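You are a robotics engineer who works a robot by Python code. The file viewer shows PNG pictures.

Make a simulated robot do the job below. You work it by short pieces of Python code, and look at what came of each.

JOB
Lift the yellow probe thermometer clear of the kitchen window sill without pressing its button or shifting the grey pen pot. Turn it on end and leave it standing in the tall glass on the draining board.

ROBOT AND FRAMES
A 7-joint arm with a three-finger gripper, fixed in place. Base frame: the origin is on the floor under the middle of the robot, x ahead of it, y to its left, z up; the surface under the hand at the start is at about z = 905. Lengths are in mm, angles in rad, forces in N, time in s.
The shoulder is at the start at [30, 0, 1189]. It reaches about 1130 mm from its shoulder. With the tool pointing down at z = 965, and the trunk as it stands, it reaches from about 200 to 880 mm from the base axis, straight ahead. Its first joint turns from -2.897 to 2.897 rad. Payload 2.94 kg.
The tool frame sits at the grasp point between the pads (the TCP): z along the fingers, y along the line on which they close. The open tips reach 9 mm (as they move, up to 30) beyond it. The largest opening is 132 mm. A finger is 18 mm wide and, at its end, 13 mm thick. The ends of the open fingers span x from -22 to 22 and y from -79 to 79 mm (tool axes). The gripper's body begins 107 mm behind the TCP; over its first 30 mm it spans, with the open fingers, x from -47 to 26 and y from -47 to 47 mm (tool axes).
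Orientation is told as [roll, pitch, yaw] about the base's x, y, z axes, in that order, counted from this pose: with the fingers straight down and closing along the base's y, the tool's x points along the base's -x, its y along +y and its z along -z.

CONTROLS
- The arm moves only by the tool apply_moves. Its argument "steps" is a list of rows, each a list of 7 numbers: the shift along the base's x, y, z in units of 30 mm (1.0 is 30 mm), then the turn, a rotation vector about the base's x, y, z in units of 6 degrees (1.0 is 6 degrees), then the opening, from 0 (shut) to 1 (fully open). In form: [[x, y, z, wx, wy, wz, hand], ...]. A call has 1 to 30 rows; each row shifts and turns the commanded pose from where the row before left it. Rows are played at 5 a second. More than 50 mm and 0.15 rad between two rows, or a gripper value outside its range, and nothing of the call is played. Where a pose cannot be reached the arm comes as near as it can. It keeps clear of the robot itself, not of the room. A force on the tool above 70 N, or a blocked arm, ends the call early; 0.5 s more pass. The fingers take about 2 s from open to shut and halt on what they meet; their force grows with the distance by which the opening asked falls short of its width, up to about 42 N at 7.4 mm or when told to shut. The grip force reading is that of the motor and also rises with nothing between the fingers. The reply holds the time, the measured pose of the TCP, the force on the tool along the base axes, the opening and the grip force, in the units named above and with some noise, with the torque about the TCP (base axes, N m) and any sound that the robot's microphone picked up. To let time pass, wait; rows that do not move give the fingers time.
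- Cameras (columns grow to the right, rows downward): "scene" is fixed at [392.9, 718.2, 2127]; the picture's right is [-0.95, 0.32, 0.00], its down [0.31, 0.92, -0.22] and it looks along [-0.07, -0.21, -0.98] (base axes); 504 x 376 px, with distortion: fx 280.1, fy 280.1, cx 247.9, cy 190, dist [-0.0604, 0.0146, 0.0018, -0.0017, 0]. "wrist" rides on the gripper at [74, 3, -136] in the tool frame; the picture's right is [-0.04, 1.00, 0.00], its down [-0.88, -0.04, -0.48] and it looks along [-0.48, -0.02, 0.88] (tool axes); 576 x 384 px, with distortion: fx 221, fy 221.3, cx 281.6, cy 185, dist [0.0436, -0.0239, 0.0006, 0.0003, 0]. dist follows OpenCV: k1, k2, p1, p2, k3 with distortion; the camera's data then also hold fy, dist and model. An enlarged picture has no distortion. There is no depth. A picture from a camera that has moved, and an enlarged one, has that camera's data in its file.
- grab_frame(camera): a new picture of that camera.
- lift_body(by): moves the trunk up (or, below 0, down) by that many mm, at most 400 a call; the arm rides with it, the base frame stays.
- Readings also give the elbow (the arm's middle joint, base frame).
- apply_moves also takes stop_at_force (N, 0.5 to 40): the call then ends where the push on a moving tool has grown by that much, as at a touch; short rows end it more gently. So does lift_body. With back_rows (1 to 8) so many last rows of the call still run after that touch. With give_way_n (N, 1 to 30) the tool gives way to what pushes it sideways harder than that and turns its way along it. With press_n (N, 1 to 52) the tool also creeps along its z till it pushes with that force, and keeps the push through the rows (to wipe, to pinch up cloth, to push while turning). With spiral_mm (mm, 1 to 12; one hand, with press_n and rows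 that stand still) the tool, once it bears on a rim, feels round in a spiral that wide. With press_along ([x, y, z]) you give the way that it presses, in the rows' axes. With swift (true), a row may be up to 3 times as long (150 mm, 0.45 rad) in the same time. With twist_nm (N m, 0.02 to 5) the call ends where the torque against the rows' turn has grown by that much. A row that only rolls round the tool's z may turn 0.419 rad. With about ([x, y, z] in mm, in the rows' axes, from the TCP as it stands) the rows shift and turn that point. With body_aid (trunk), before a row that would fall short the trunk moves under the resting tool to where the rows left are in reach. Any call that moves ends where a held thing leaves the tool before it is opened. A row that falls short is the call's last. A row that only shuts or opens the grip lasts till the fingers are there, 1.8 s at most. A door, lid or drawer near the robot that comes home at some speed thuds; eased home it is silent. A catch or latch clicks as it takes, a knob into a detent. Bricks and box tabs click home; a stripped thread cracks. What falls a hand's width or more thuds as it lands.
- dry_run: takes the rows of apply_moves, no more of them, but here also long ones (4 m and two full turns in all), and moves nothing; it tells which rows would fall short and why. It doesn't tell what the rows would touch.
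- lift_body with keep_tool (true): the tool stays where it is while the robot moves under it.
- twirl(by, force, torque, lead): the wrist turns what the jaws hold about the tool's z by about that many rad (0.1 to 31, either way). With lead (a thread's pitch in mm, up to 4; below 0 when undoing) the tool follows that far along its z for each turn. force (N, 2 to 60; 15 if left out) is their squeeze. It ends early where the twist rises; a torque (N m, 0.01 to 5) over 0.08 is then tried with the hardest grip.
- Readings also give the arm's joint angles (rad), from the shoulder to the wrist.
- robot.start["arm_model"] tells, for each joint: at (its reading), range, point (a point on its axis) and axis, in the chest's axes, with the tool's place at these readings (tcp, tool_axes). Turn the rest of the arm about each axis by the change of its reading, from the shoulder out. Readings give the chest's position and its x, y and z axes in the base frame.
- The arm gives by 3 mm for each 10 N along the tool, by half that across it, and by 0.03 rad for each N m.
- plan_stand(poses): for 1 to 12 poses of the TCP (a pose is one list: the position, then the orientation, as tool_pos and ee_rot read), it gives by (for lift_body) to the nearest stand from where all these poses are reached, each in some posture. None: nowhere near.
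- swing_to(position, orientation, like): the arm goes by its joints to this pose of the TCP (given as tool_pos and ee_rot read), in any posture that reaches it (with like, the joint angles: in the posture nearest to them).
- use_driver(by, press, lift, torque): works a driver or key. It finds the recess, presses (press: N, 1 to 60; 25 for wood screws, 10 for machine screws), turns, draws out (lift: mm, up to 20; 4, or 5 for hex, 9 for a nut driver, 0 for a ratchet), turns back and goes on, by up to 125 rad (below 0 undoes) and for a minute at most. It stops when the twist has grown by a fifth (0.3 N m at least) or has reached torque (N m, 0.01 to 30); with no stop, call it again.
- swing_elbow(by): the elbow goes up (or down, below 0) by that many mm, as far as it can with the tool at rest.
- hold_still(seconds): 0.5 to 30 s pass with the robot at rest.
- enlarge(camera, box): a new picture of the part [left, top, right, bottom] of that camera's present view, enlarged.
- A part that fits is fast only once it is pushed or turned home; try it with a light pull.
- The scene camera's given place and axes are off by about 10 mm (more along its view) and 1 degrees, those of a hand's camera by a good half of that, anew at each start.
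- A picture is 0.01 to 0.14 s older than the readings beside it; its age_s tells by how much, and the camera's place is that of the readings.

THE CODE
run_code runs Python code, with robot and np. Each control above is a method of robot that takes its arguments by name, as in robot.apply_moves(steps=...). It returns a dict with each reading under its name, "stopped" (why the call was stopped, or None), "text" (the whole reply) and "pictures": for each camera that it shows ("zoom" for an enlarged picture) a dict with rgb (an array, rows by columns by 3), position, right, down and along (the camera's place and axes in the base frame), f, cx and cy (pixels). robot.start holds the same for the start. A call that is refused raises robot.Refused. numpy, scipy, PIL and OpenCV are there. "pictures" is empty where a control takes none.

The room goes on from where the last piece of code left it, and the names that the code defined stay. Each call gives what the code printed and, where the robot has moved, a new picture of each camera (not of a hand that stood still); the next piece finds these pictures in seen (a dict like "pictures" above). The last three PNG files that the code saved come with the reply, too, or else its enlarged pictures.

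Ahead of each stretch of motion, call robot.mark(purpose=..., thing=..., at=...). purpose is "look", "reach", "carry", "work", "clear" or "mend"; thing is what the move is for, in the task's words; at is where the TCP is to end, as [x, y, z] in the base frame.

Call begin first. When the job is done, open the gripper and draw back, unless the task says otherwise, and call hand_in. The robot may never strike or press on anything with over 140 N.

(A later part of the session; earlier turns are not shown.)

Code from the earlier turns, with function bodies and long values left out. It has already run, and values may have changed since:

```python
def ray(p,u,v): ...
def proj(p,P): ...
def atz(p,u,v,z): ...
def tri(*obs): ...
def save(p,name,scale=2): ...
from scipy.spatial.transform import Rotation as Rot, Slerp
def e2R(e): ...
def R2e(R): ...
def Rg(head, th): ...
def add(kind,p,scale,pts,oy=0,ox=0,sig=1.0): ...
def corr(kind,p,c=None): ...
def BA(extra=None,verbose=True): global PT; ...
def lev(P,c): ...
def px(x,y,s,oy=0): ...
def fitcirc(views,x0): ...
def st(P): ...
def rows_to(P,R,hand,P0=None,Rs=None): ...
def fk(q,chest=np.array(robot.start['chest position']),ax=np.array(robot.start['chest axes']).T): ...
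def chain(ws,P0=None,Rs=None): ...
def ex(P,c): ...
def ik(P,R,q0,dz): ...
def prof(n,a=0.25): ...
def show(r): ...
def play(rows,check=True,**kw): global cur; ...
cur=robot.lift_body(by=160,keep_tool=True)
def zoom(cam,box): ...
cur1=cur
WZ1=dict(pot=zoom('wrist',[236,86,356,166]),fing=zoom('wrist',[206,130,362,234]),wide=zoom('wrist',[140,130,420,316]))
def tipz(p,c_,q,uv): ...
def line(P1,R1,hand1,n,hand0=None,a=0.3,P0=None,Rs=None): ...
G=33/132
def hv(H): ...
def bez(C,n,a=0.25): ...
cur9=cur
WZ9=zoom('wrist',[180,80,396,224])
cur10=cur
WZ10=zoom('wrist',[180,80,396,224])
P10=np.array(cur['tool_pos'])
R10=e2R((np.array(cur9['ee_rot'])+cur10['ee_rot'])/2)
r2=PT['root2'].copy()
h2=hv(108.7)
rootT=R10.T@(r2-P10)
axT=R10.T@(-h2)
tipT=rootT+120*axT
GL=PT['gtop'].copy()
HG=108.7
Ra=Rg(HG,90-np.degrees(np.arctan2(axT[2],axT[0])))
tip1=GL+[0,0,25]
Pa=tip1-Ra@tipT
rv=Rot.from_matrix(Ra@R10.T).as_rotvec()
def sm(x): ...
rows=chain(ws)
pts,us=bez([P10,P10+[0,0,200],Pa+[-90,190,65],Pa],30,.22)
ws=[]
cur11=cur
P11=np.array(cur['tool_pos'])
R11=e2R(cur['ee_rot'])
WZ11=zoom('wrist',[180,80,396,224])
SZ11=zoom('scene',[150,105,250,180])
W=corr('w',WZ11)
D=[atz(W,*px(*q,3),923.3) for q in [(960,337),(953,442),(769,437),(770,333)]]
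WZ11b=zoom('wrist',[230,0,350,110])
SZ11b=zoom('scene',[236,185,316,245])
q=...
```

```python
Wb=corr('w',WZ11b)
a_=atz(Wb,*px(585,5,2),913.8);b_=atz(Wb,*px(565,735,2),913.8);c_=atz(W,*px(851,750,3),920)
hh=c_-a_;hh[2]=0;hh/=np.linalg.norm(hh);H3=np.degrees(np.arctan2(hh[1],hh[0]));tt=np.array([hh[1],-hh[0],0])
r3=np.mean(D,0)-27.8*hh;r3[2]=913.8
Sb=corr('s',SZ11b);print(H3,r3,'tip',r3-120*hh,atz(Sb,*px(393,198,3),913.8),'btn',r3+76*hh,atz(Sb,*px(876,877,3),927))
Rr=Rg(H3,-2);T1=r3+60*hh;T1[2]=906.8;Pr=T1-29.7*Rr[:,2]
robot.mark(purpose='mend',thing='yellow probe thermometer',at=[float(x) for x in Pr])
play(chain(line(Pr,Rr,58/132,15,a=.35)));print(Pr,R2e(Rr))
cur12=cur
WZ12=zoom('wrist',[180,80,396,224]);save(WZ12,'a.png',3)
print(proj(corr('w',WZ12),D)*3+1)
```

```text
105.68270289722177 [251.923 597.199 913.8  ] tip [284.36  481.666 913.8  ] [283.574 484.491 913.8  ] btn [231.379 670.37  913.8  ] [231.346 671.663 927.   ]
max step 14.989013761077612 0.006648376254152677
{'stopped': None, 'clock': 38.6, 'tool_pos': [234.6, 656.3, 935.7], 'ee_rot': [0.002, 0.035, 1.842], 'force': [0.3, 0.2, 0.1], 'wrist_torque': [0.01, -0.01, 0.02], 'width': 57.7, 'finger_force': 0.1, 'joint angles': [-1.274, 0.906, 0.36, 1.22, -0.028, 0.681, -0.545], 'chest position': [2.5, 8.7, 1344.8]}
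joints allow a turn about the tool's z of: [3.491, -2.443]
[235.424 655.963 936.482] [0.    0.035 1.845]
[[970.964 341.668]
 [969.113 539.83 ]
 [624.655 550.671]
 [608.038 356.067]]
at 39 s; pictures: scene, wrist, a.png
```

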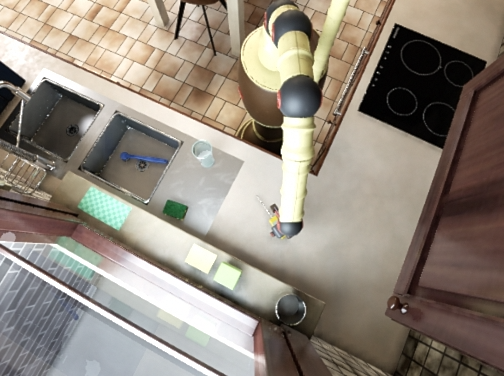

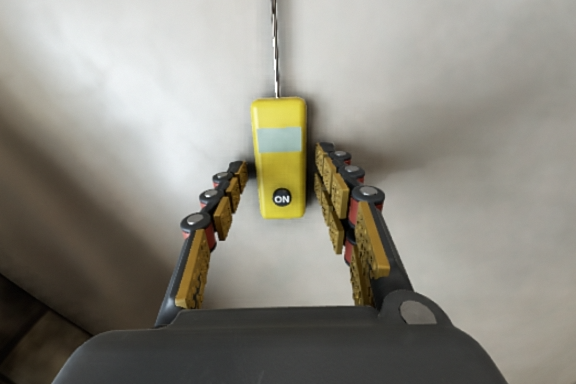

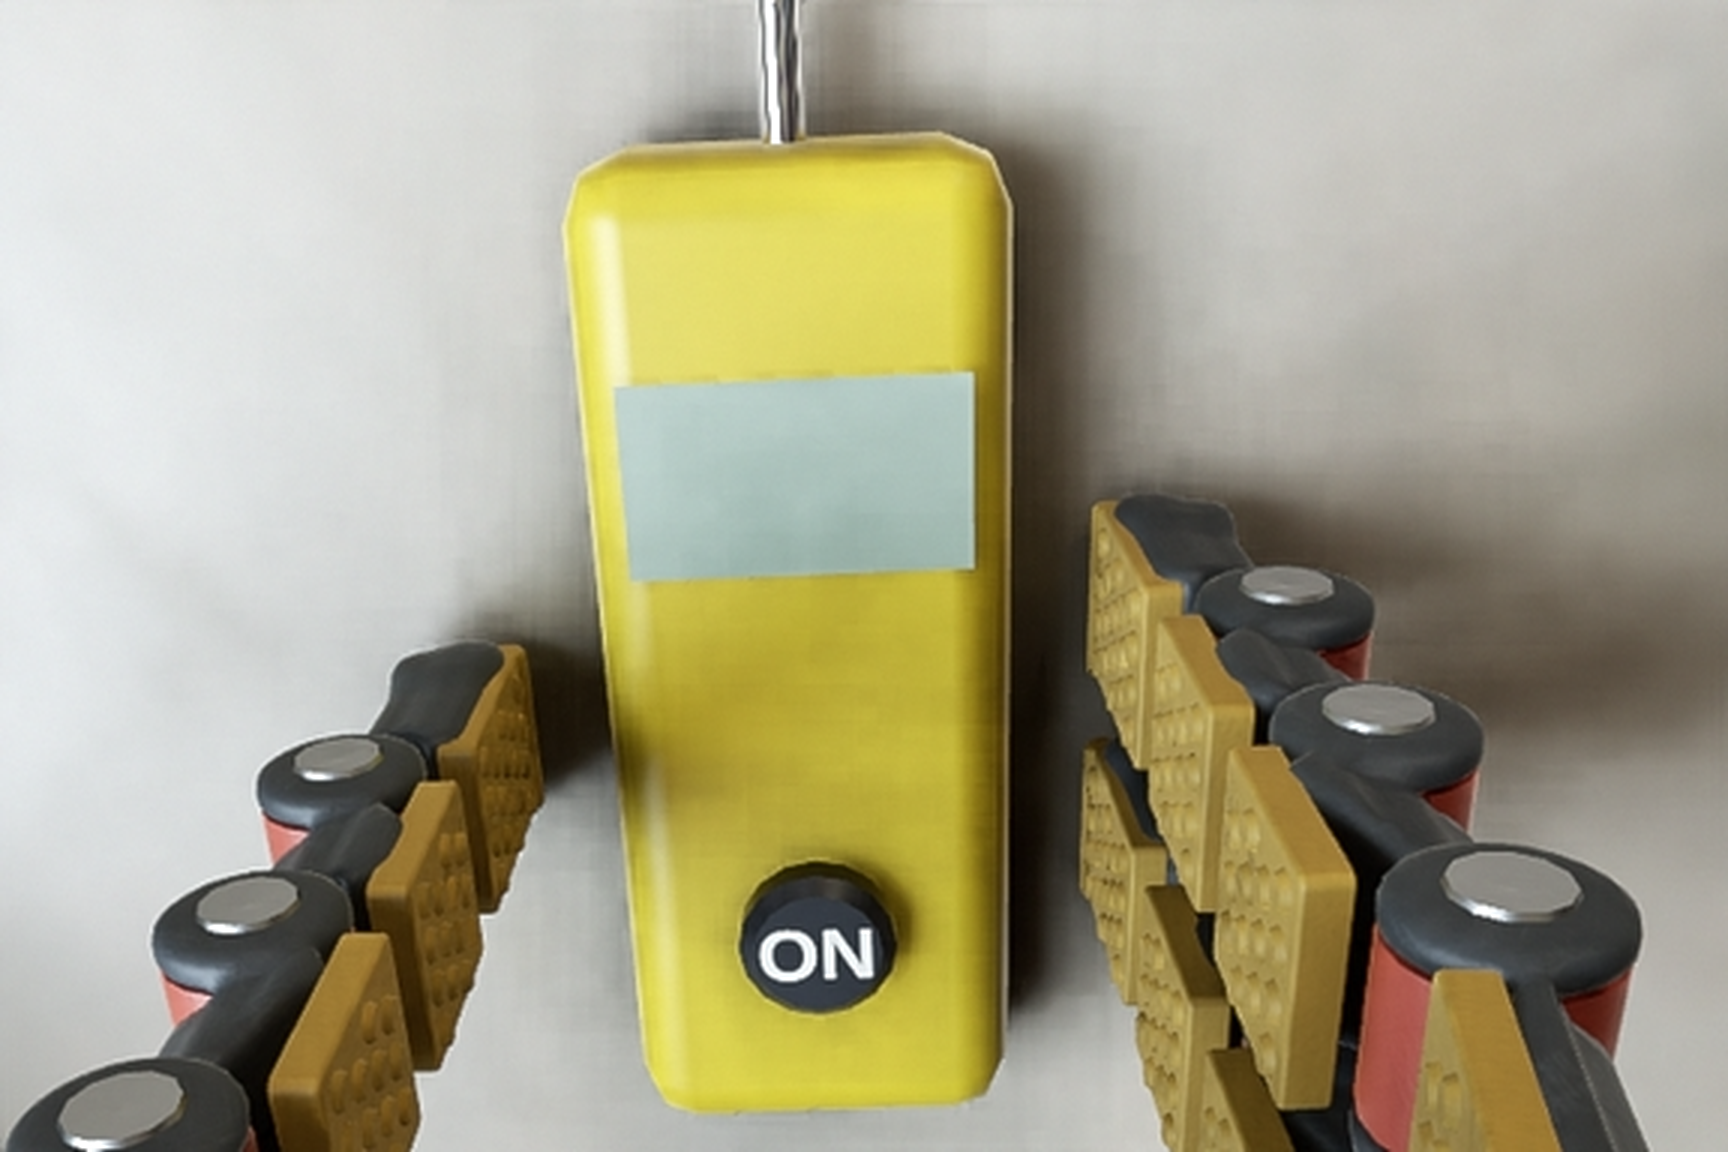

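```python
W=corr('w',WZ12);uv=[px(*q,3) for q in [(974,371),(974,568),(631,581),(613,387)]]
for z in [921,923.3,925]:
    E=np.array([atz(W,*q,z) for q in uv]);print(z,np.linalg.norm(E[0]-E[3]),np.linalg.norm(E[1]-E[2]))
print('ref',np.linalg.norm(PT['e1']-PT['e4']),np.linalg.norm(PT['e2']-PT['e3']),np.linalg.norm(PT['d1']-PT['d4']))
E=np.array([atz(W,*q,923.3) for q in uv]);r3=E.mean(0)-27.8*hh;r3[2]=913.8
P12=np.array(cur['tool_pos']);R12=e2R(cur['ee_rot']);print('root in tool',R12.T@(r3-P12))
G=35/132
play([[0,0,0,0,0,0,G]]*2,check=False)
cur13=cur
WZ13=zoom('wrist',[180,80,396,224]);save(WZ13,'a.png',3)
```

```text
921 32.62598720883233 32.516448445418284
923.3 32.16544545306275 32.057452916406746
925 31.82504502488533 31.71819535148515
ref 31.677816158915526 31.683516424239777 31.676943621017607
root in tool [58.05  -0.588 23.945]
max step 0.0 0.0
{'stopped': None, 'clock': 40.1, 'tool_pos': [234.6, 656.1, 935.8], 'ee_rot': [0.002, 0.036, 1.843], 'force': [0.8, -0.8, 0.1], 'wrist_torque': [0.05, -0.01, 0.02], 'width': 40.2, 'finger_force': 24.5, 'joint angles': [-1.274, 0.908, 0.358, 1.218, -0.024, 0.684, -0.548], 'chest position': [2.4, 8.6, 1344.7]}
mean force: [0.09, 0.13, 0.15]
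joints allow a turn about the tool's z of: [3.491, -2.443]
at 40 s; pictures: scene, wrist, a.png
```

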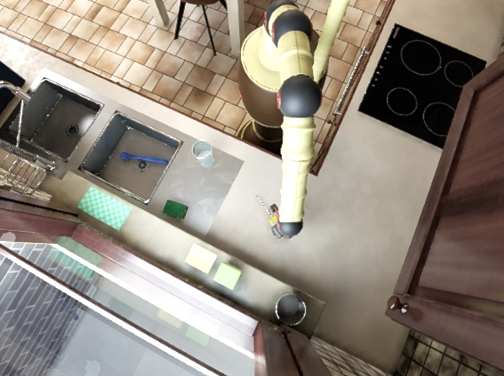

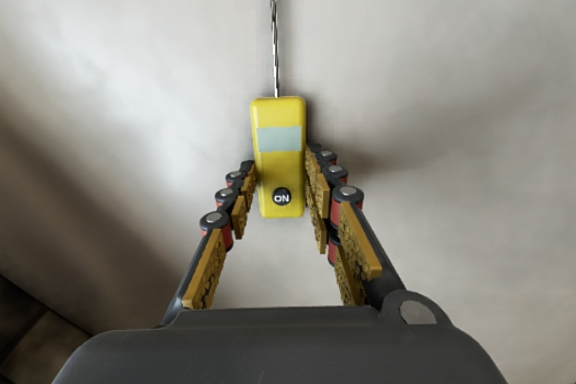

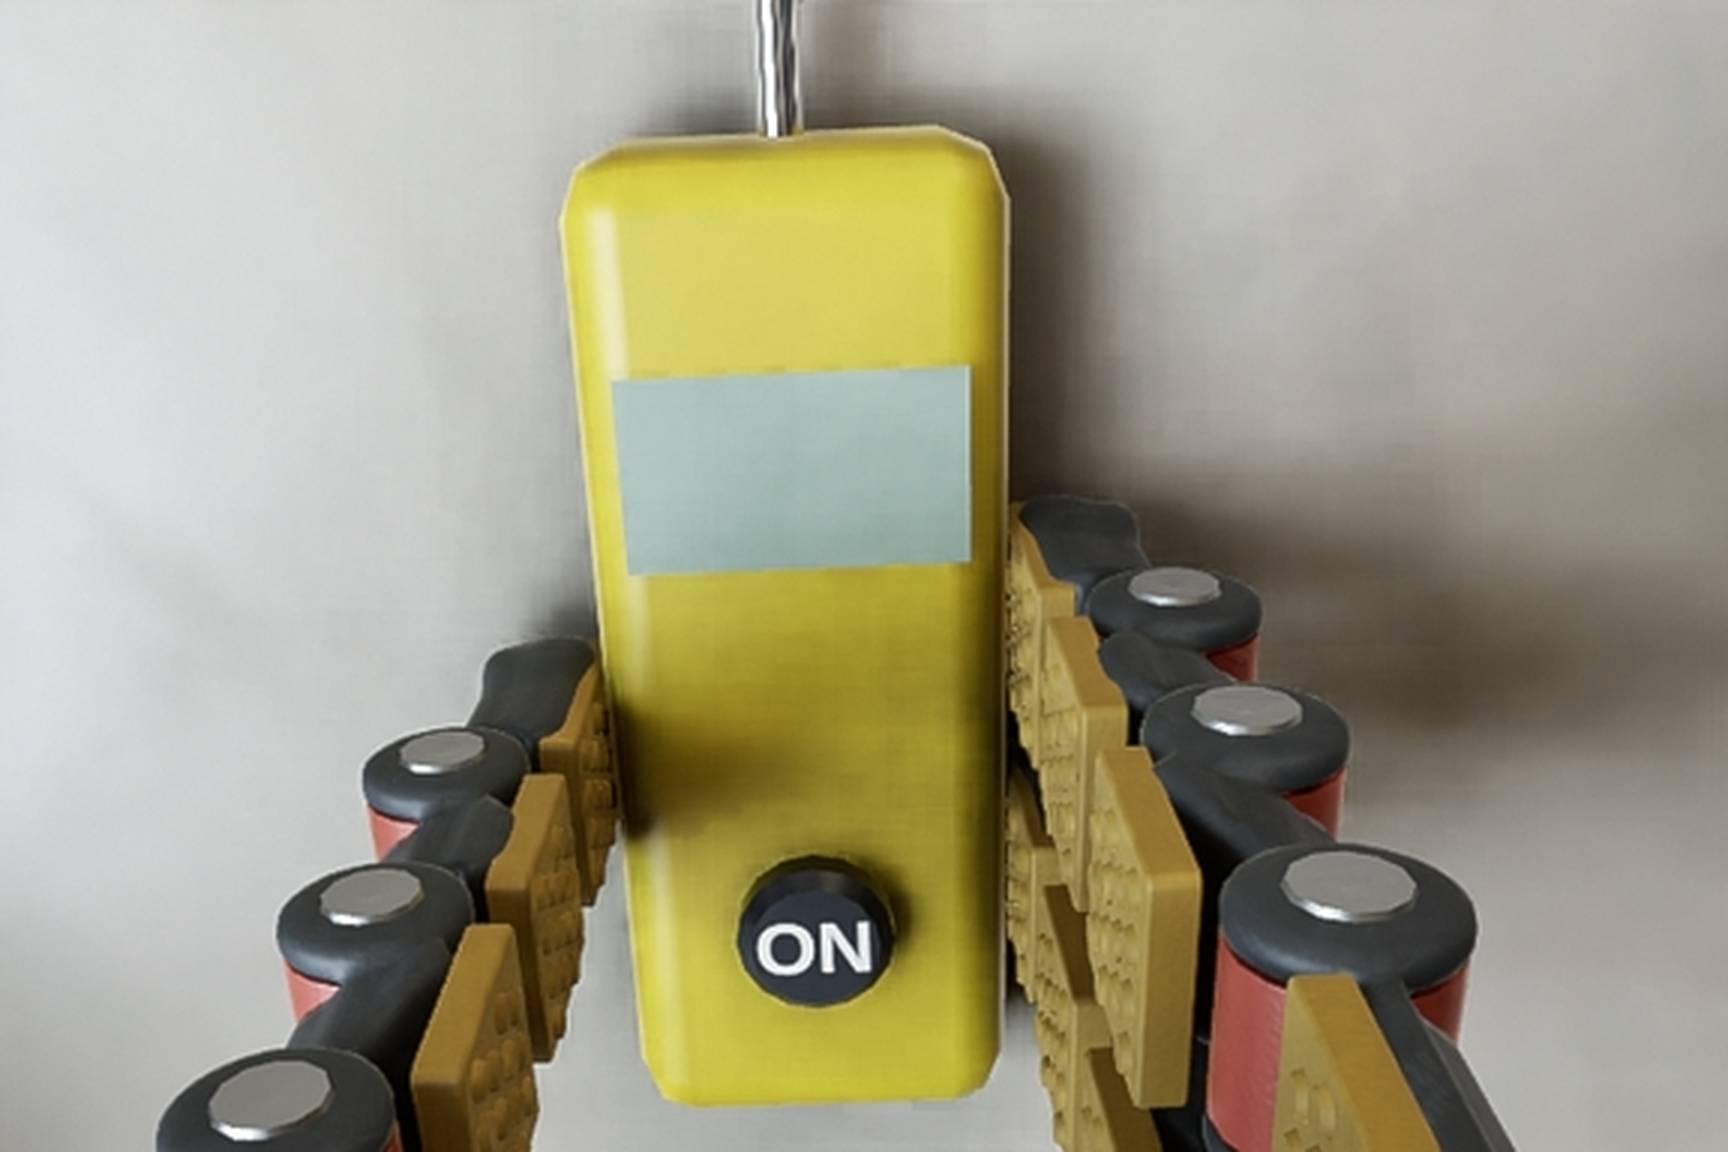

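```python
P13=np.array(cur['tool_pos']);R13=e2R(cur['ee_rot'])
robot.mark(purpose='mend',thing='yellow probe thermometer',at=[float(x) for x in P13+[0,0,15]])
play([[0,0,d/30,0,0,0,G] for d in [1.5,2.5,3.5,3.5,2.5,1.5]])
WZ14=zoom('wrist',[180,80,396,224])
import time;time.sleep(1.0)
WZ14b=zoom('wrist',[180,80,396,224])
def btn(p):
    im=p['rgb'].astype(int);m=(im.sum(2)<260)[270:350,235:310];ys,xs=np.nonzero(m);return xs.mean()+235,ys.mean()+270,m.sum()
print(btn(WZ13),btn(WZ14),btn(WZ14b));save(WZ14b,'a.png',3)
```

```text
max step 3.5 0.0
{'stopped': None, 'clock': 41.6, 'tool_pos': [236.8, 657.0, 950.1], 'ee_rot': [0.004, 0.036, 1.843], 'force': [0.6, -0.2, -0.3], 'wrist_torque': [0.02, -0.03, 0.01], 'width': 40.2, 'finger_force': 24.3, 'joint angles': [-1.274, 0.885, 0.354, 1.229, -0.024, 0.7, -0.55], 'chest position': [2.4, 8.7, 1344.7]}
joints allow a turn about the tool's z of: [3.491, -2.443]
(np.float64(275.4444990176817), np.float64(306.421905697446), np.int64(2036)) (np.float64(274.9730027548209), np.float64(306.87988980716256), np.int64(1815)) (np.float64(275.0977011494253), np.float64(306.9237199582027), np.int64(1914))
at 42 s; pictures: scene, wrist, a.png
```

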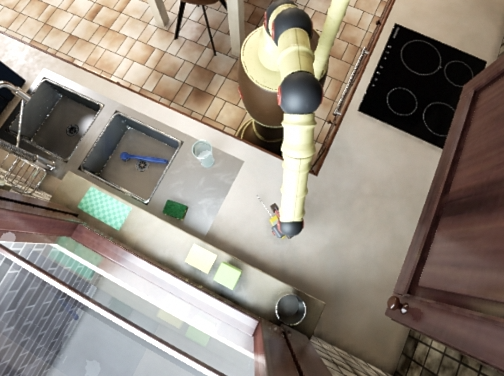

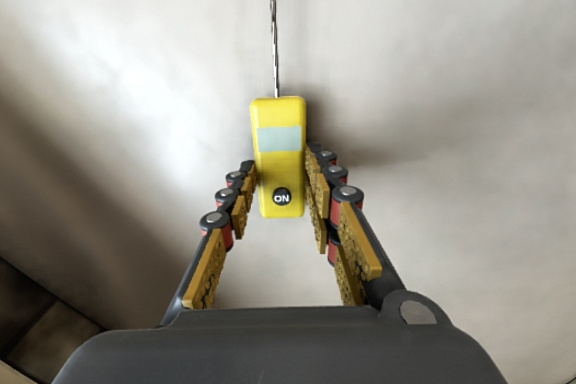

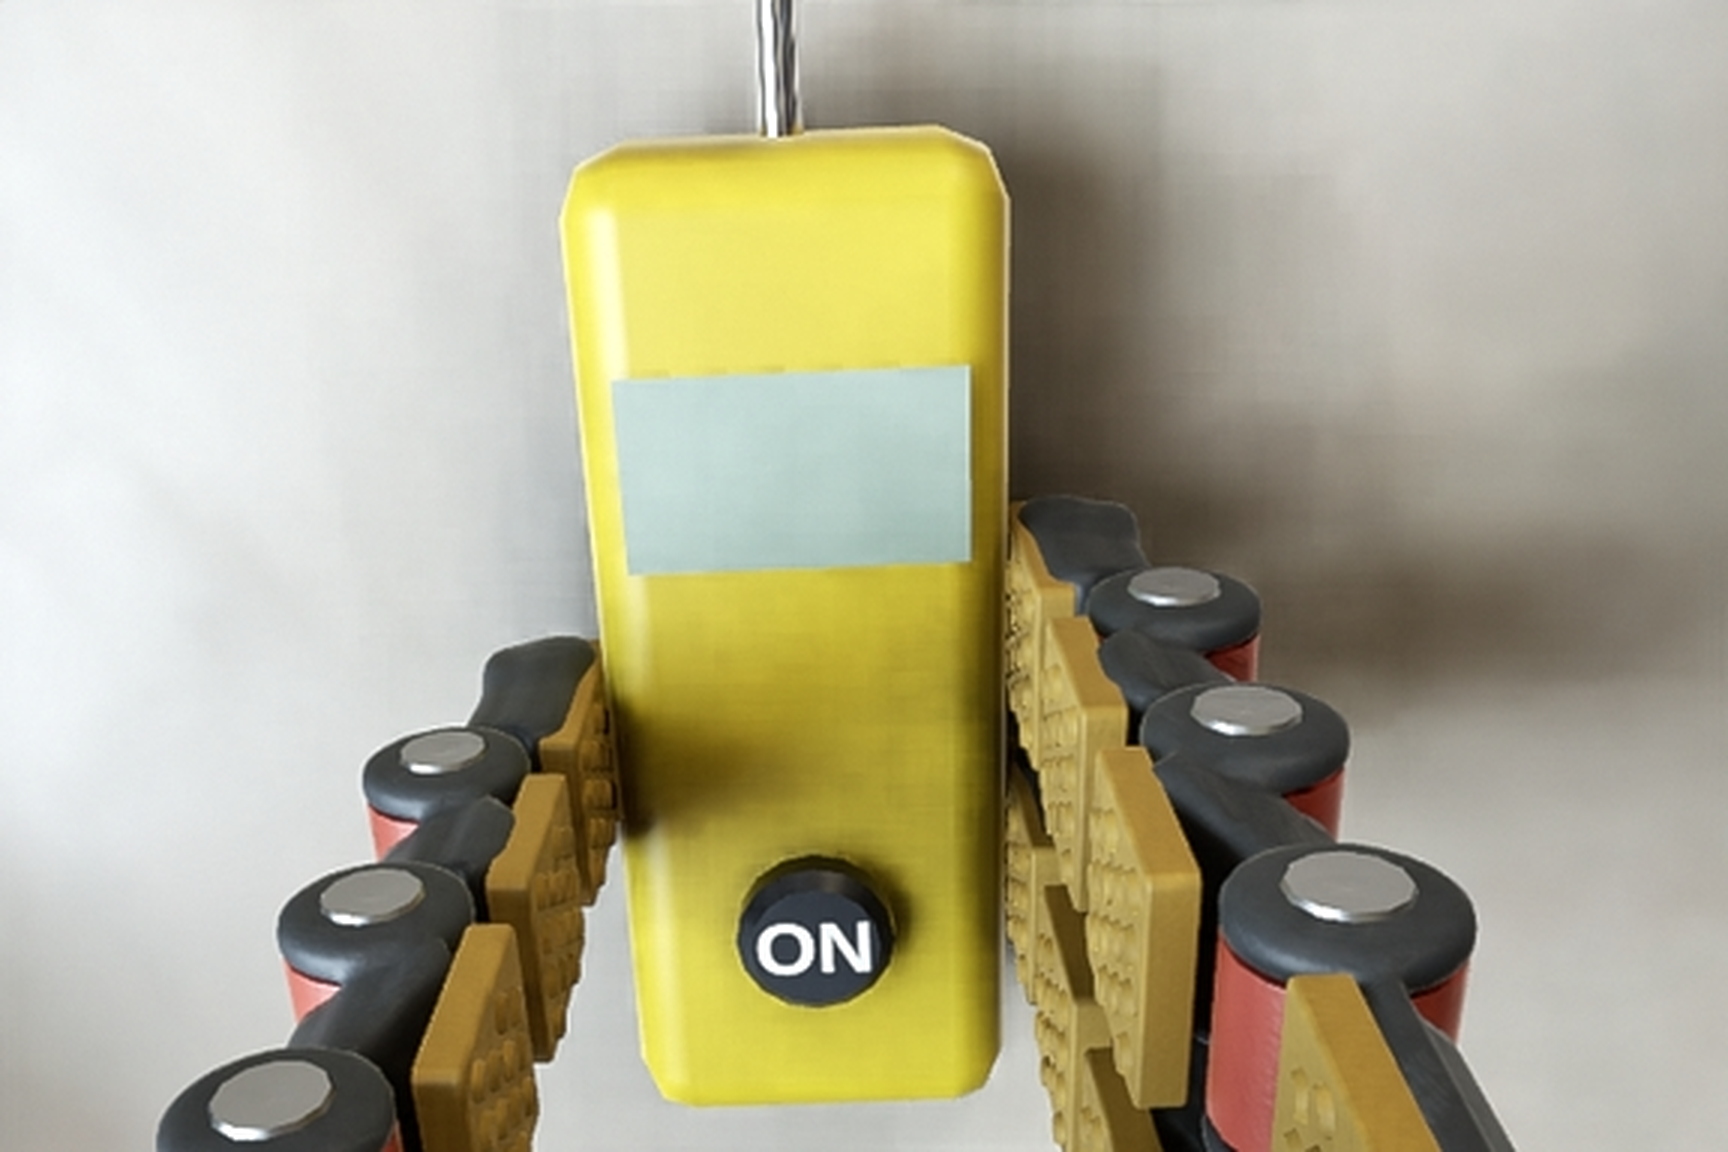

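```python
rootT=np.array([58.8,-0.6,22.5]);axT=np.array([np.cos(0.036),0,np.sin(0.036)]);tipT=rootT+119.5*axT
P14=np.array(cur['tool_pos']);R14=e2R(cur['ee_rot'])
HG=107;Ra=Rg(HG,90-2.06);Pa=GL+[0,0,25]-Ra@tipT
rv=Rot.from_matrix(Ra@R14.T).as_rotvec()
pts,us=bez([P14,P14+[0,0,170],Pa+[-90,190,65],Pa],400,0)
def pose(w):
    P=np.array([np.interp(w,np.r_[0,us],np.r_[P14[i],pts[:,i]]) for i in range(3)])
    x=np.clip((w-.02)/.98,0,1);k=.5*sm(x)+.5*x
    return P,Rot.from_rotvec(rv*k).as_matrix()@R14,G
wa=[pose(.4*w) for w in prof(19,.3)];wb=[pose(.4+.6*w) for w in prof(26,.25)]
for P,Rk,_ in (wa+wb)[::3]:
    tp=P+Rk@tipT;print(tp.round(),np.linalg.norm((tp-GL)[:2]).round())
assert all((P+Rk@tipT)[2]>GL[2]+20 or np.linalg.norm((P+Rk@tipT-GL)[:2])>80 for P,Rk,_ in wa+wb)
Ri=Rg(HG,79);Pi=np.array([GL[0],GL[1],912])-Ri@tipT
d=robot.dry_run(steps=chain(wa[3::4]+wb[1::3]+[((Pa+Pi)/2,Rg(HG,84),G),(Pi,Ri,G),(Pi-90*Ri[:,2]+[0,0,30],Ri,G)]))['text'];print(d)
assert 'every row' in d
robot.mark(purpose='carry',thing='yellow probe thermometer',at=[float(x) for x in Pa])
r=play(chain(wa),check=False)
def btn0(p):
    im=p['rgb'].astype(int);m=(im[...,0]-im[...,2]<45)[184:212,268:297];ys,xs=np.nonzero(m);return np.array([xs.mean(),ys.mean()])
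sh=np.linalg.norm(btn0(r['pictures']['wrist'])-btn0(seen['wrist'])) if r['pictures'] else 0;print('shift',sh)
if r['stopped'] is None and abs(r['width']-40.2)<.5 and sh<1.5:
    play(chain(wb),check=False);print(Pa)
    cur15=cur;P15=np.array(cur['tool_pos']);R15=e2R(cur['ee_rot']);print('tip',P15+R15@tipT,R15@axT)
    WZ15=zoom('wrist',[180,80,396,224]);save(WZ15,'a.png',3)
    SZ15=zoom('scene',[150,105,250,180]);save(SZ15,'b.png',3)
    print(proj(corr('s',SZ15),[P15+R15@tipT,P15+R15@rootT,P15+R15@(rootT-100*axT),GL])*3+1)
```

```text
[285. 485. 932.] 278.0
[286. 483. 954.] 277.0
[293. 473. 988.] 265.0
[ 303.  457. 1016.] 245.0
[ 316.  438. 1036.] 222.0
[ 327.  422. 1048.] 203.0
[ 332.  417. 1052.] 196.0
[ 336.  412. 1056.] 190.0
[ 346.  399. 1064.] 173.0
[ 362.  380. 1074.] 149.0
[ 378.  361. 1084.] 124.0
[ 395.  339. 1092.] 96.0
[ 414.  312. 1095.] 64.0
[ 432.  282. 1092.] 28.0
[ 443.  262. 1086.] 5.0
every row is in reach
max step 18.661772076781194 0.051737887210686506
{'stopped': None, 'clock': 45.9, 'tool_pos': [291.5, 551.7, 1166.3], 'ee_rot': [0.004, -0.531, 1.849], 'force': [0.3, 0.2, -0.4], 'wrist_torque': [0.04, -0.03, -0.01], 'width': 40.2, 'finger_force': 23.7, 'joint angles': [-0.951, 0.134, 0.653, 1.676, 0.934, 0.518, -1.689], 'chest position': [3.6, 5.6, 1344.6]}
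joints allow a turn about the tool's z of: [4.712, -1.745]
shift 0
max step 19.163873155868334 0.06056090203011817
{'stopped': None, 'clock': 51.5, 'tool_pos': [453.0, 236.5, 1264.2], 'ee_rot': [0.097, -1.537, 1.772], 'force': [-0.3, 0.7, -0.9], 'wrist_torque': [-0.02, 0.0, 0.02], 'width': 40.2, 'finger_force': 24.1, 'joint angles': [0.042, 0.19, 0.956, 1.504, 1.255, 1.696, -2.677], 'chest position': [6.1, 1.8, 1345.5]}
joints allow a turn about the tool's z of: [5.76, -0.349]
[ 451.165  237.429 1263.191]
tip [ 446.906  256.379 1085.176] [-0.004  0.001 -1.   ]
[[768.966 634.459]
 [677.982 450.56 ]
 [583.786 260.17 ]
 [790.604 670.645]]
at 51 s; pictures: scene, wrist, a.png, b.png
```

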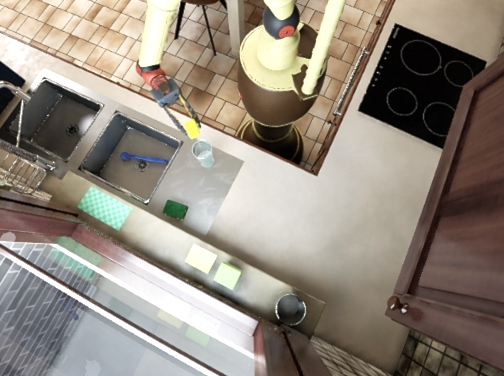

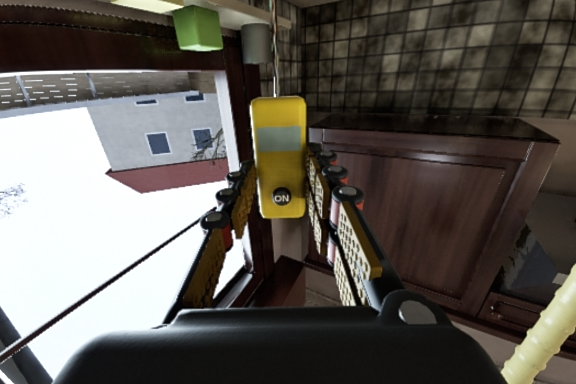

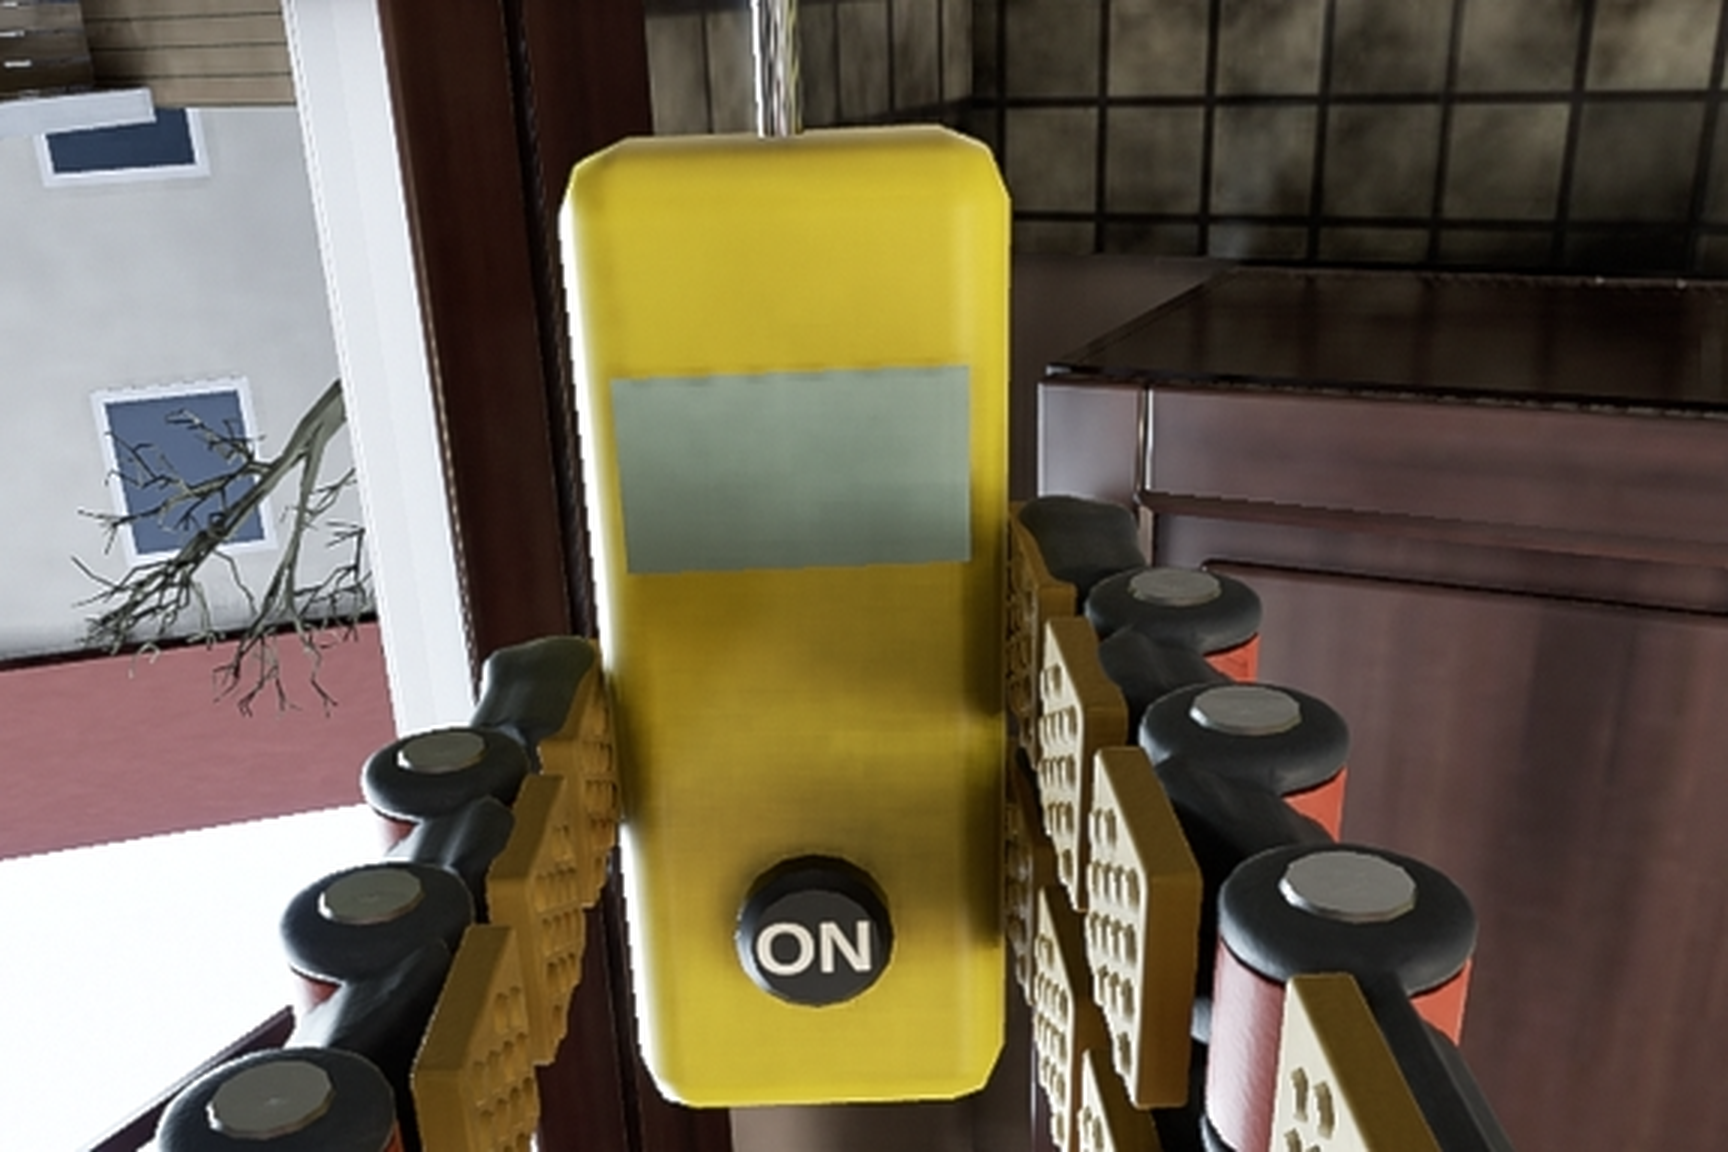

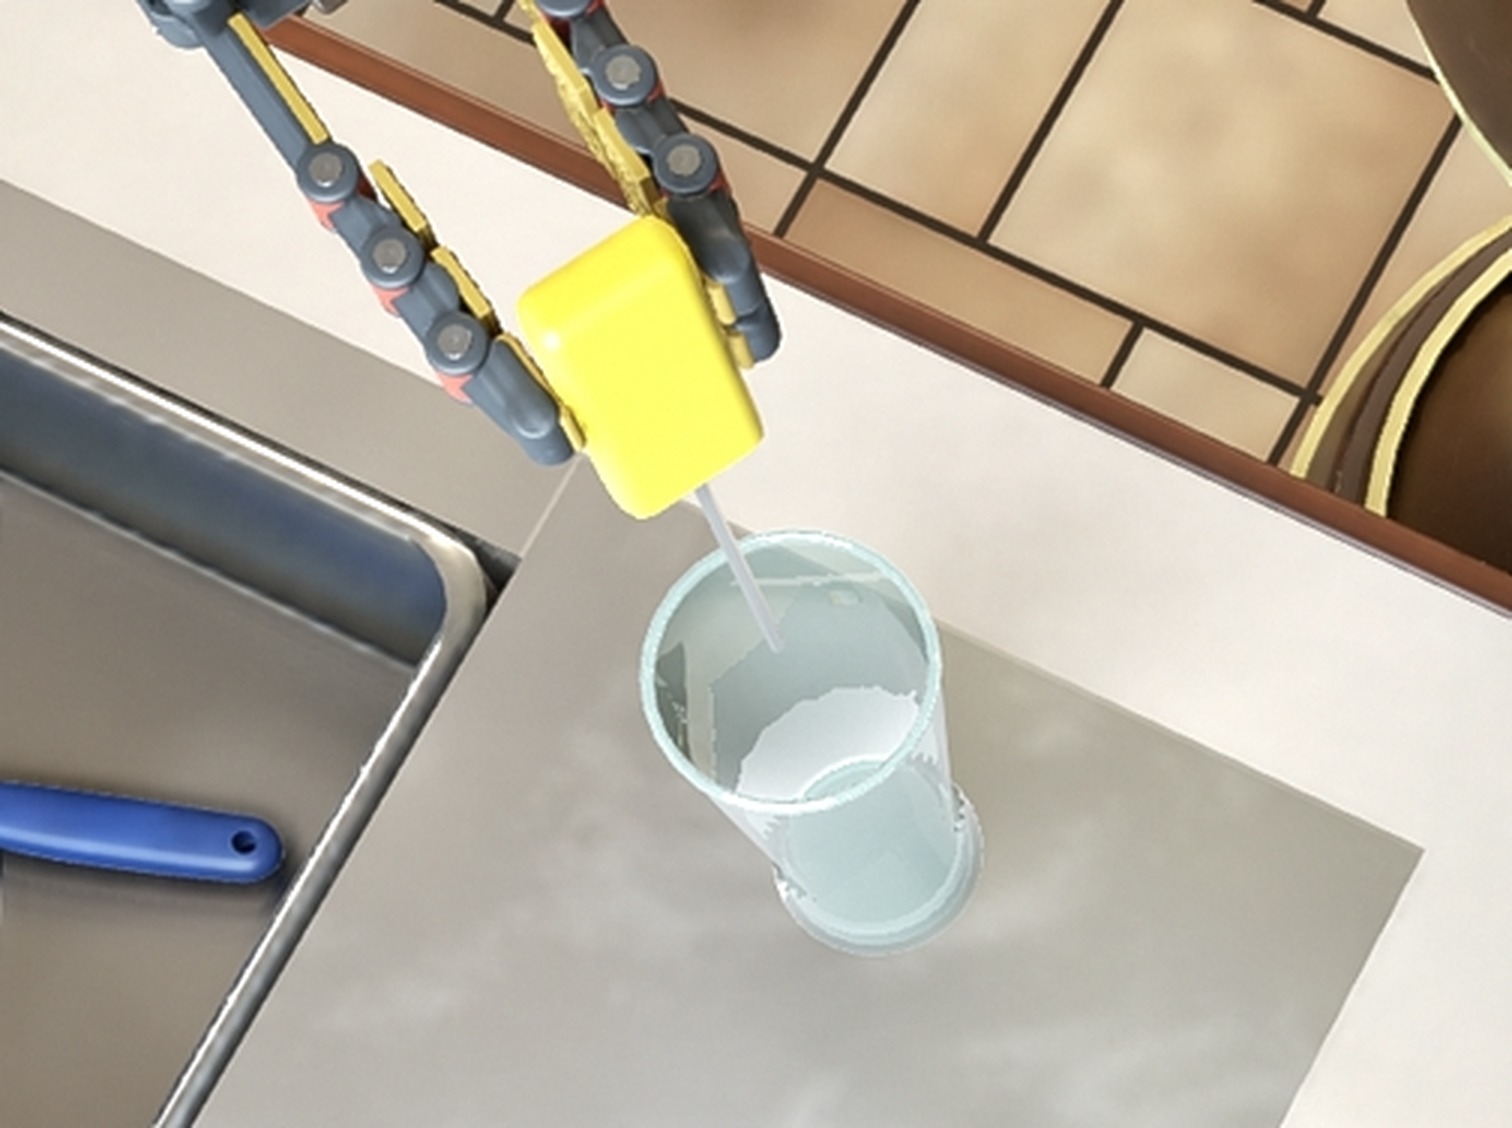

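```python
Sc=corr('s',SZ15);tp=P15+R15@tipT;off=atz(Sc,*px(778,650,3),tp[2])-tp
en=P15+R15@(rootT-100*axT);off2=atz(Sc,*px(597,270,3),en[2])-en;print(off,off2)
GLr=GL-0.8*off
hg=hv(HG)
Rm=Rg(HG,90-2.06-5.5);Pm=np.array([GLr[0],GLr[1],948])-1*hg-Rm@tipT
Ri=Rg(HG,90-2.06-9);Pi=np.array([GLr[0],GLr[1],915])-3*hg-Ri@tipT
robot.mark(purpose='carry',thing='yellow probe thermometer',at=[float(x) for x in Pi])
play(chain(line(Pm,Rm,G,15,a=.3)));print(Pm)
cur16=cur;P16=np.array(cur['tool_pos']);R16=e2R(cur['ee_rot']);print('tip',P16+R16@tipT,R16@axT)
WZ16=zoom('wrist',[160,0,400,160]);save(WZ16,'a.png',3)
SZ16=zoom('scene',[162,118,242,178]);save(SZ16,'b.png',3)
print(proj(corr('s',SZ16),[P16+R16@tipT,P16+R16@rootT,P16+R16@(rootT-100*axT),GL])*3+1)
```

```text
[-1.115  5.064  0.   ] [-2.144  3.169  0.   ]
max step 12.694634811324587 0.009136263144613906
{'stopped': None, 'clock': 54.7, 'tool_pos': [445.9, 249.7, 1127.6], 'ee_rot': [-0.019, -1.436, 1.883], 'force': [0.0, 0.3, -0.9], 'wrist_torque': [-0.04, 0.01, 0.02], 'width': 40.2, 'finger_force': 23.8, 'joint angles': [0.012, 0.389, 1.044, 1.375, 1.241, 1.543, -2.831], 'chest position': [6.4, 1.9, 1345.5]}
joints allow a turn about the tool's z of: [5.934, -0.175]
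[ 447.304  248.924 1128.199]
tip [446.16  252.506 947.395] [ 0.031 -0.094 -0.995]
[[833.571 741.969]
 [776.901 600.9  ]
 [719.534 458.094]
 [759.529 590.375]]
at 55 s; pictures: scene, wrist, a.png, b.png
```

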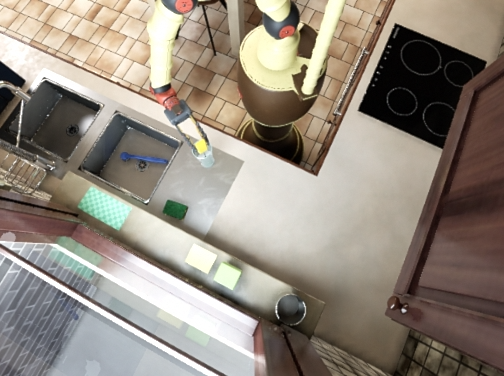

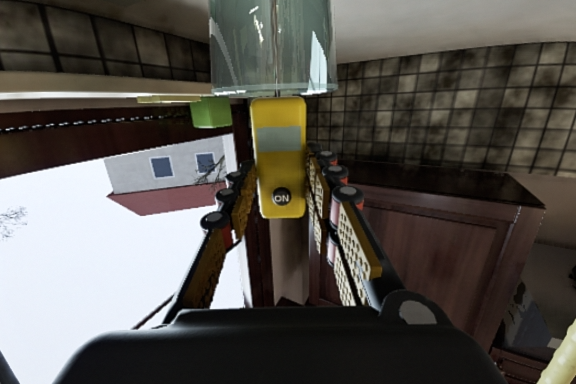

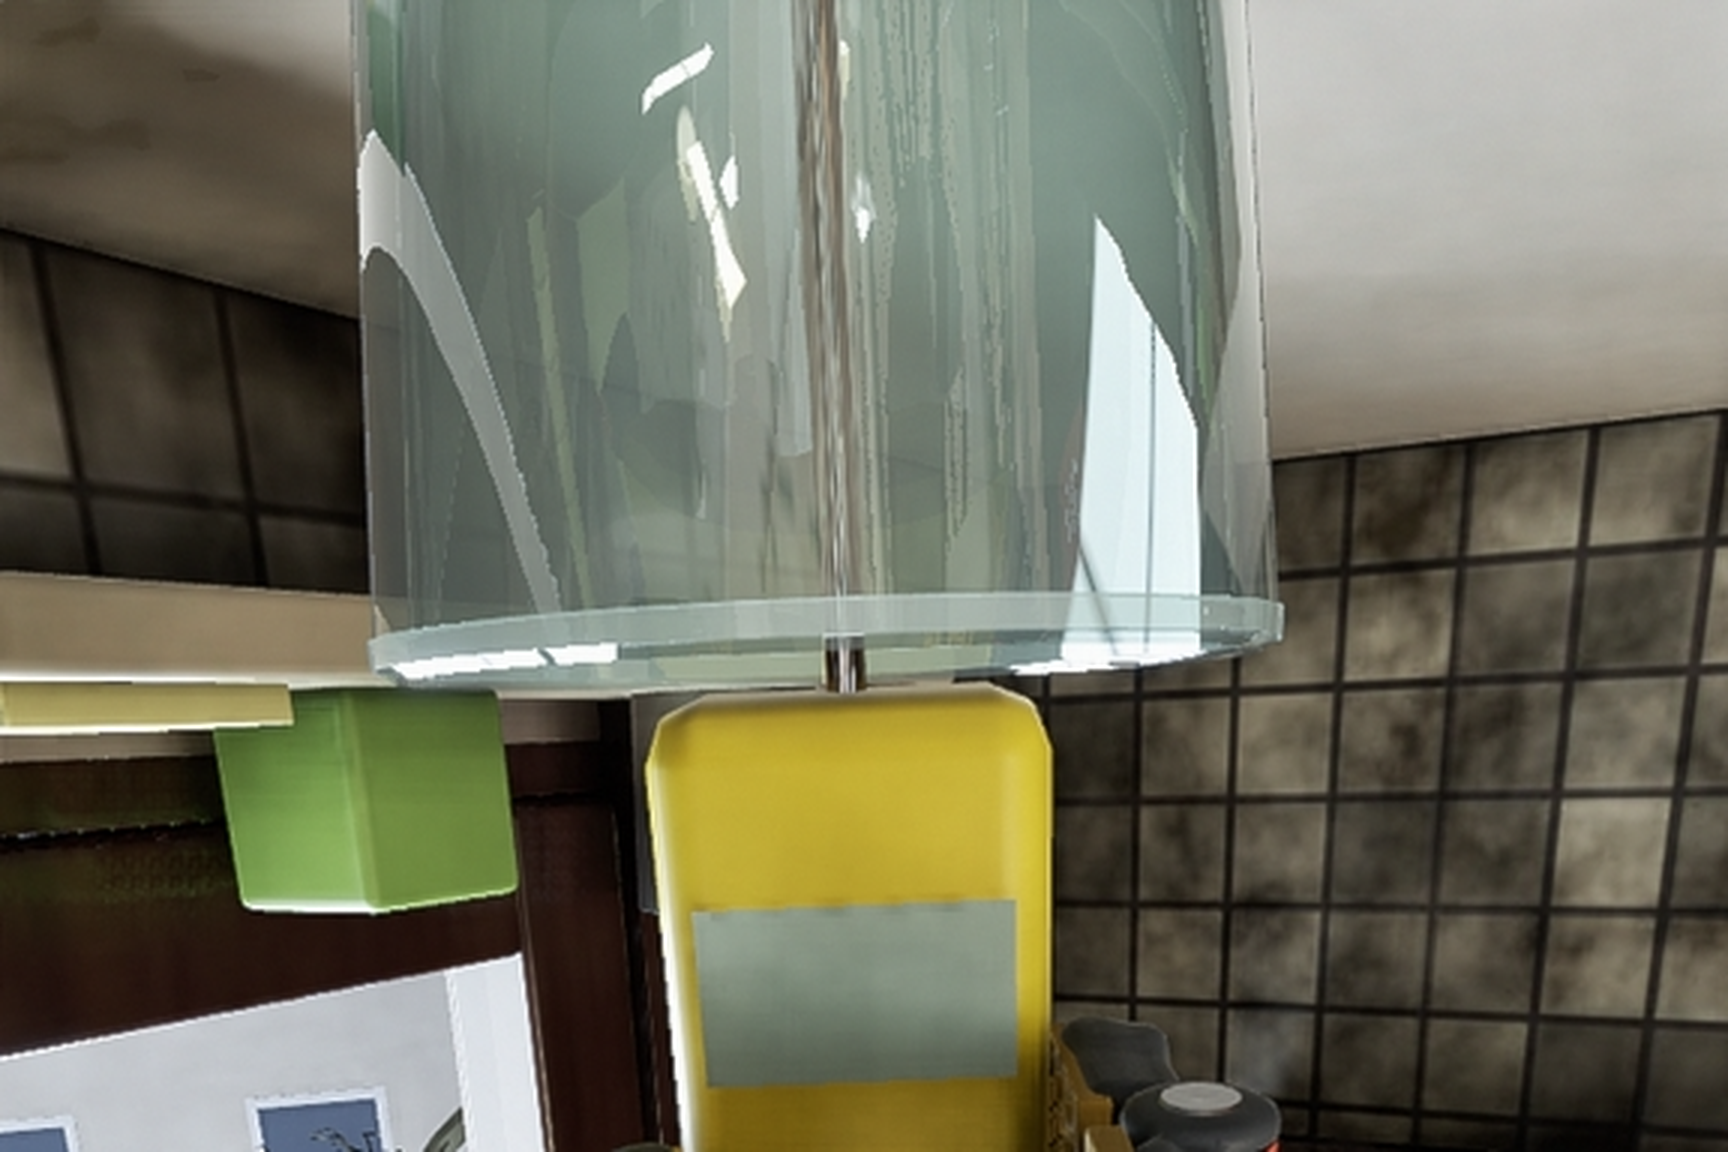

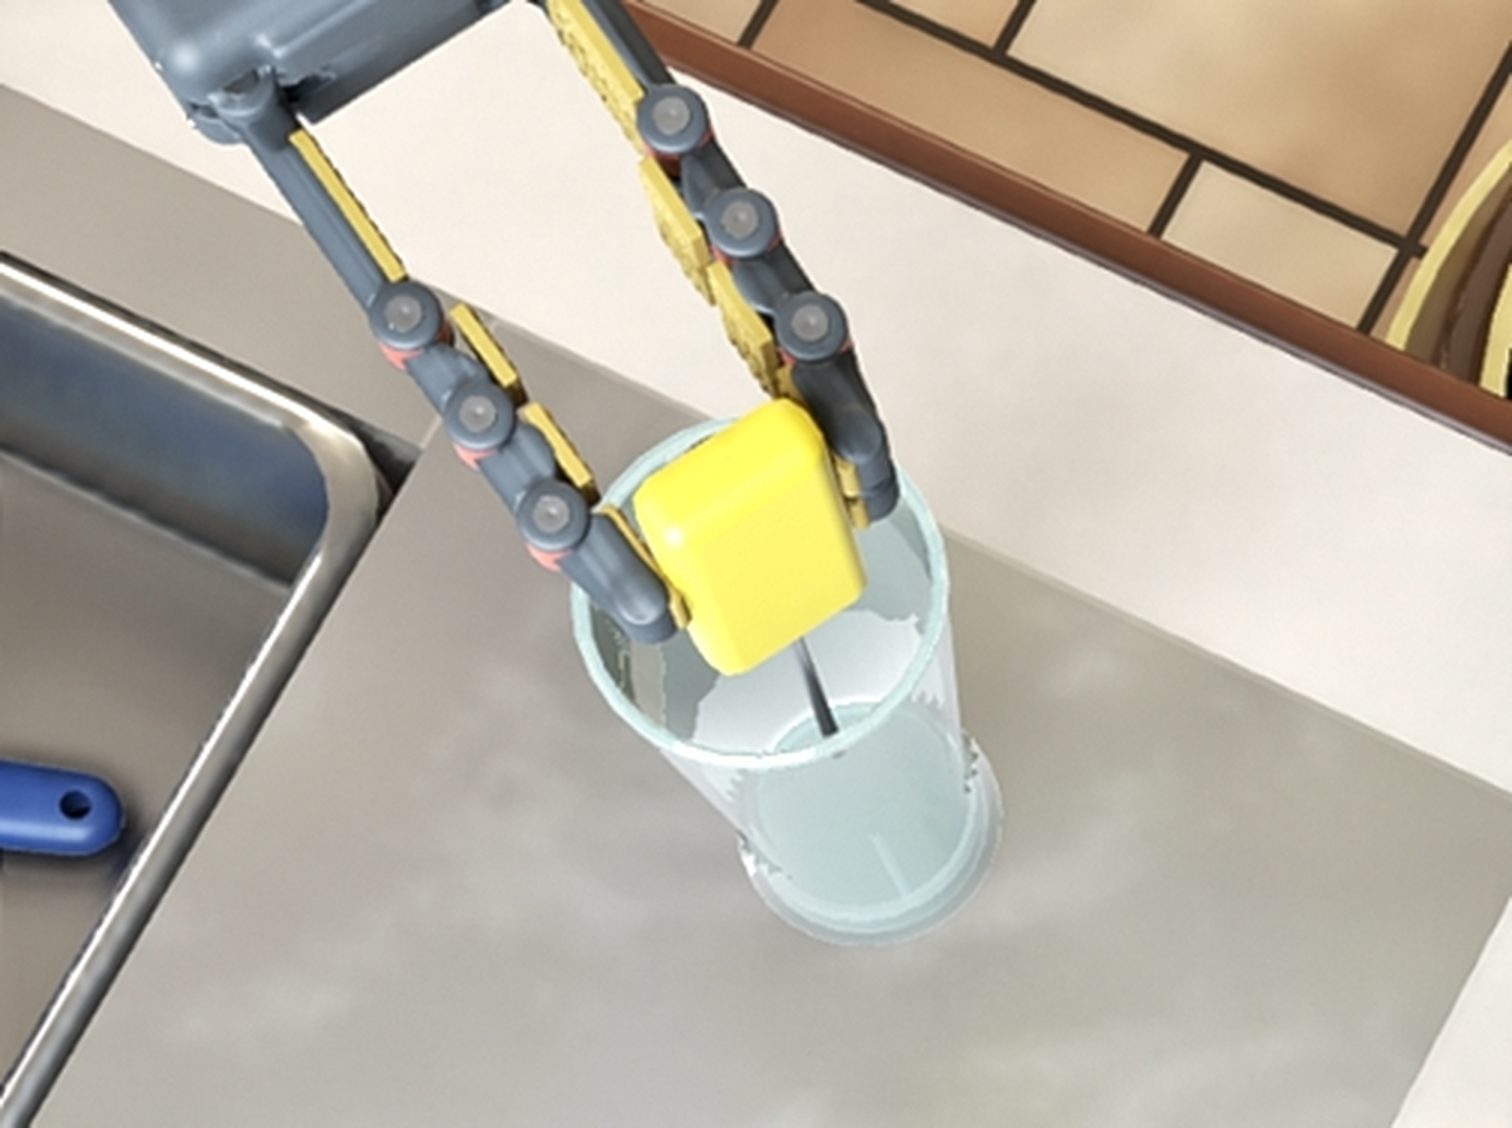

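```python
W=corr('w',WZ16);o,d1=ray(W,*px(368,672,3));o,d2=ray(W,*px(1284,640,3))
Sc=corr('s',SZ16)
ro=np.linalg.norm(atz(Sc,*px(571,596,3),1060)-atz(Sc,*px(949,586,3),1060))/2
ang=np.arccos(d1@d2)/2;dm=(d1+d2)/np.linalg.norm(d1+d2);C=o+dm*ro/np.sin(ang);print('ro',ro,'rim centre',C,'GLr',GLr)
print('tri',tri((W,*px(826,656,3)),(Sc,*px(760,591,3))))
tg=np.array([hg[1],-hg[0],0])
def rel(P): d=P-C;return np.array([d@hg,d@tg,d[2]]).round(1)
print('tip',rel(P16+R16@tipT),'root',rel(P16+R16@rootT),'finger',rel(P16+R16@[23,25,30]))
print('scene: body bottom back edge',rel(atz(Sc,*px(800,636,3),1067)+C-atz(Sc,*px(760,591,3),C[2])))
for zf in [912,916]:
    Ri=Rg(HG,90-2.06-9);Pi=np.array([C[0],C[1],zf])-3*hg-Ri@tipT
    sr=(C[2]-zf)/np.cos(np.radians(9))
    print(zf,'axis at rim',rel(Pi+Ri@(tipT-sr*axT)),'root',rel(Pi+Ri@rootT),'finger',rel(Pi+Ri@[22.5,25,30]),rel(Pi+Ri@[24,33,0]),'cam z',(Pi+Ri@[100,0,-125])[2])
print(robot.dry_run(steps=chain([((P16+Pi)/2,Ri,G),(Pi-[0,0,6],Ri,G),(Pi-40*Ri[:,2]+[0,0,10],Ri,.5),(Pi-90*Ri[:,2]+[0,0,70],Ri,.5)]))['text'])
```

```text
ro 41.52258276027323 rim centre [ 443.892  261.2   1064.978] GLr [ 446.673  253.04  1059.121]
tri (array([ 444.909,  259.679, 1065.036]), [0.4, 0.4])
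tip [  -9.    -0.4 -117.6] root [ 2.8 -0.6  1.3] finger [ 15.1 -26.3  35.7]
scene: body bottom back edge [14.6 -1.2  2. ]
912 axis at rim [21.2 -0.   0. ] root [ 15.7  -0.  -34.9] finger [ 30.  -25.6  -0.8] [  0.3 -33.6   3.5] cam z 1017.8907702434541
916 axis at rim [20.6 -0.   0. ] root [ 15.7  -0.  -30.9] finger [ 30.  -25.6   3.2] [  0.3 -33.6   7.5] cam z 1021.8907702434541
every row is in reach
at 55 s; pictures: scene, wrist
```

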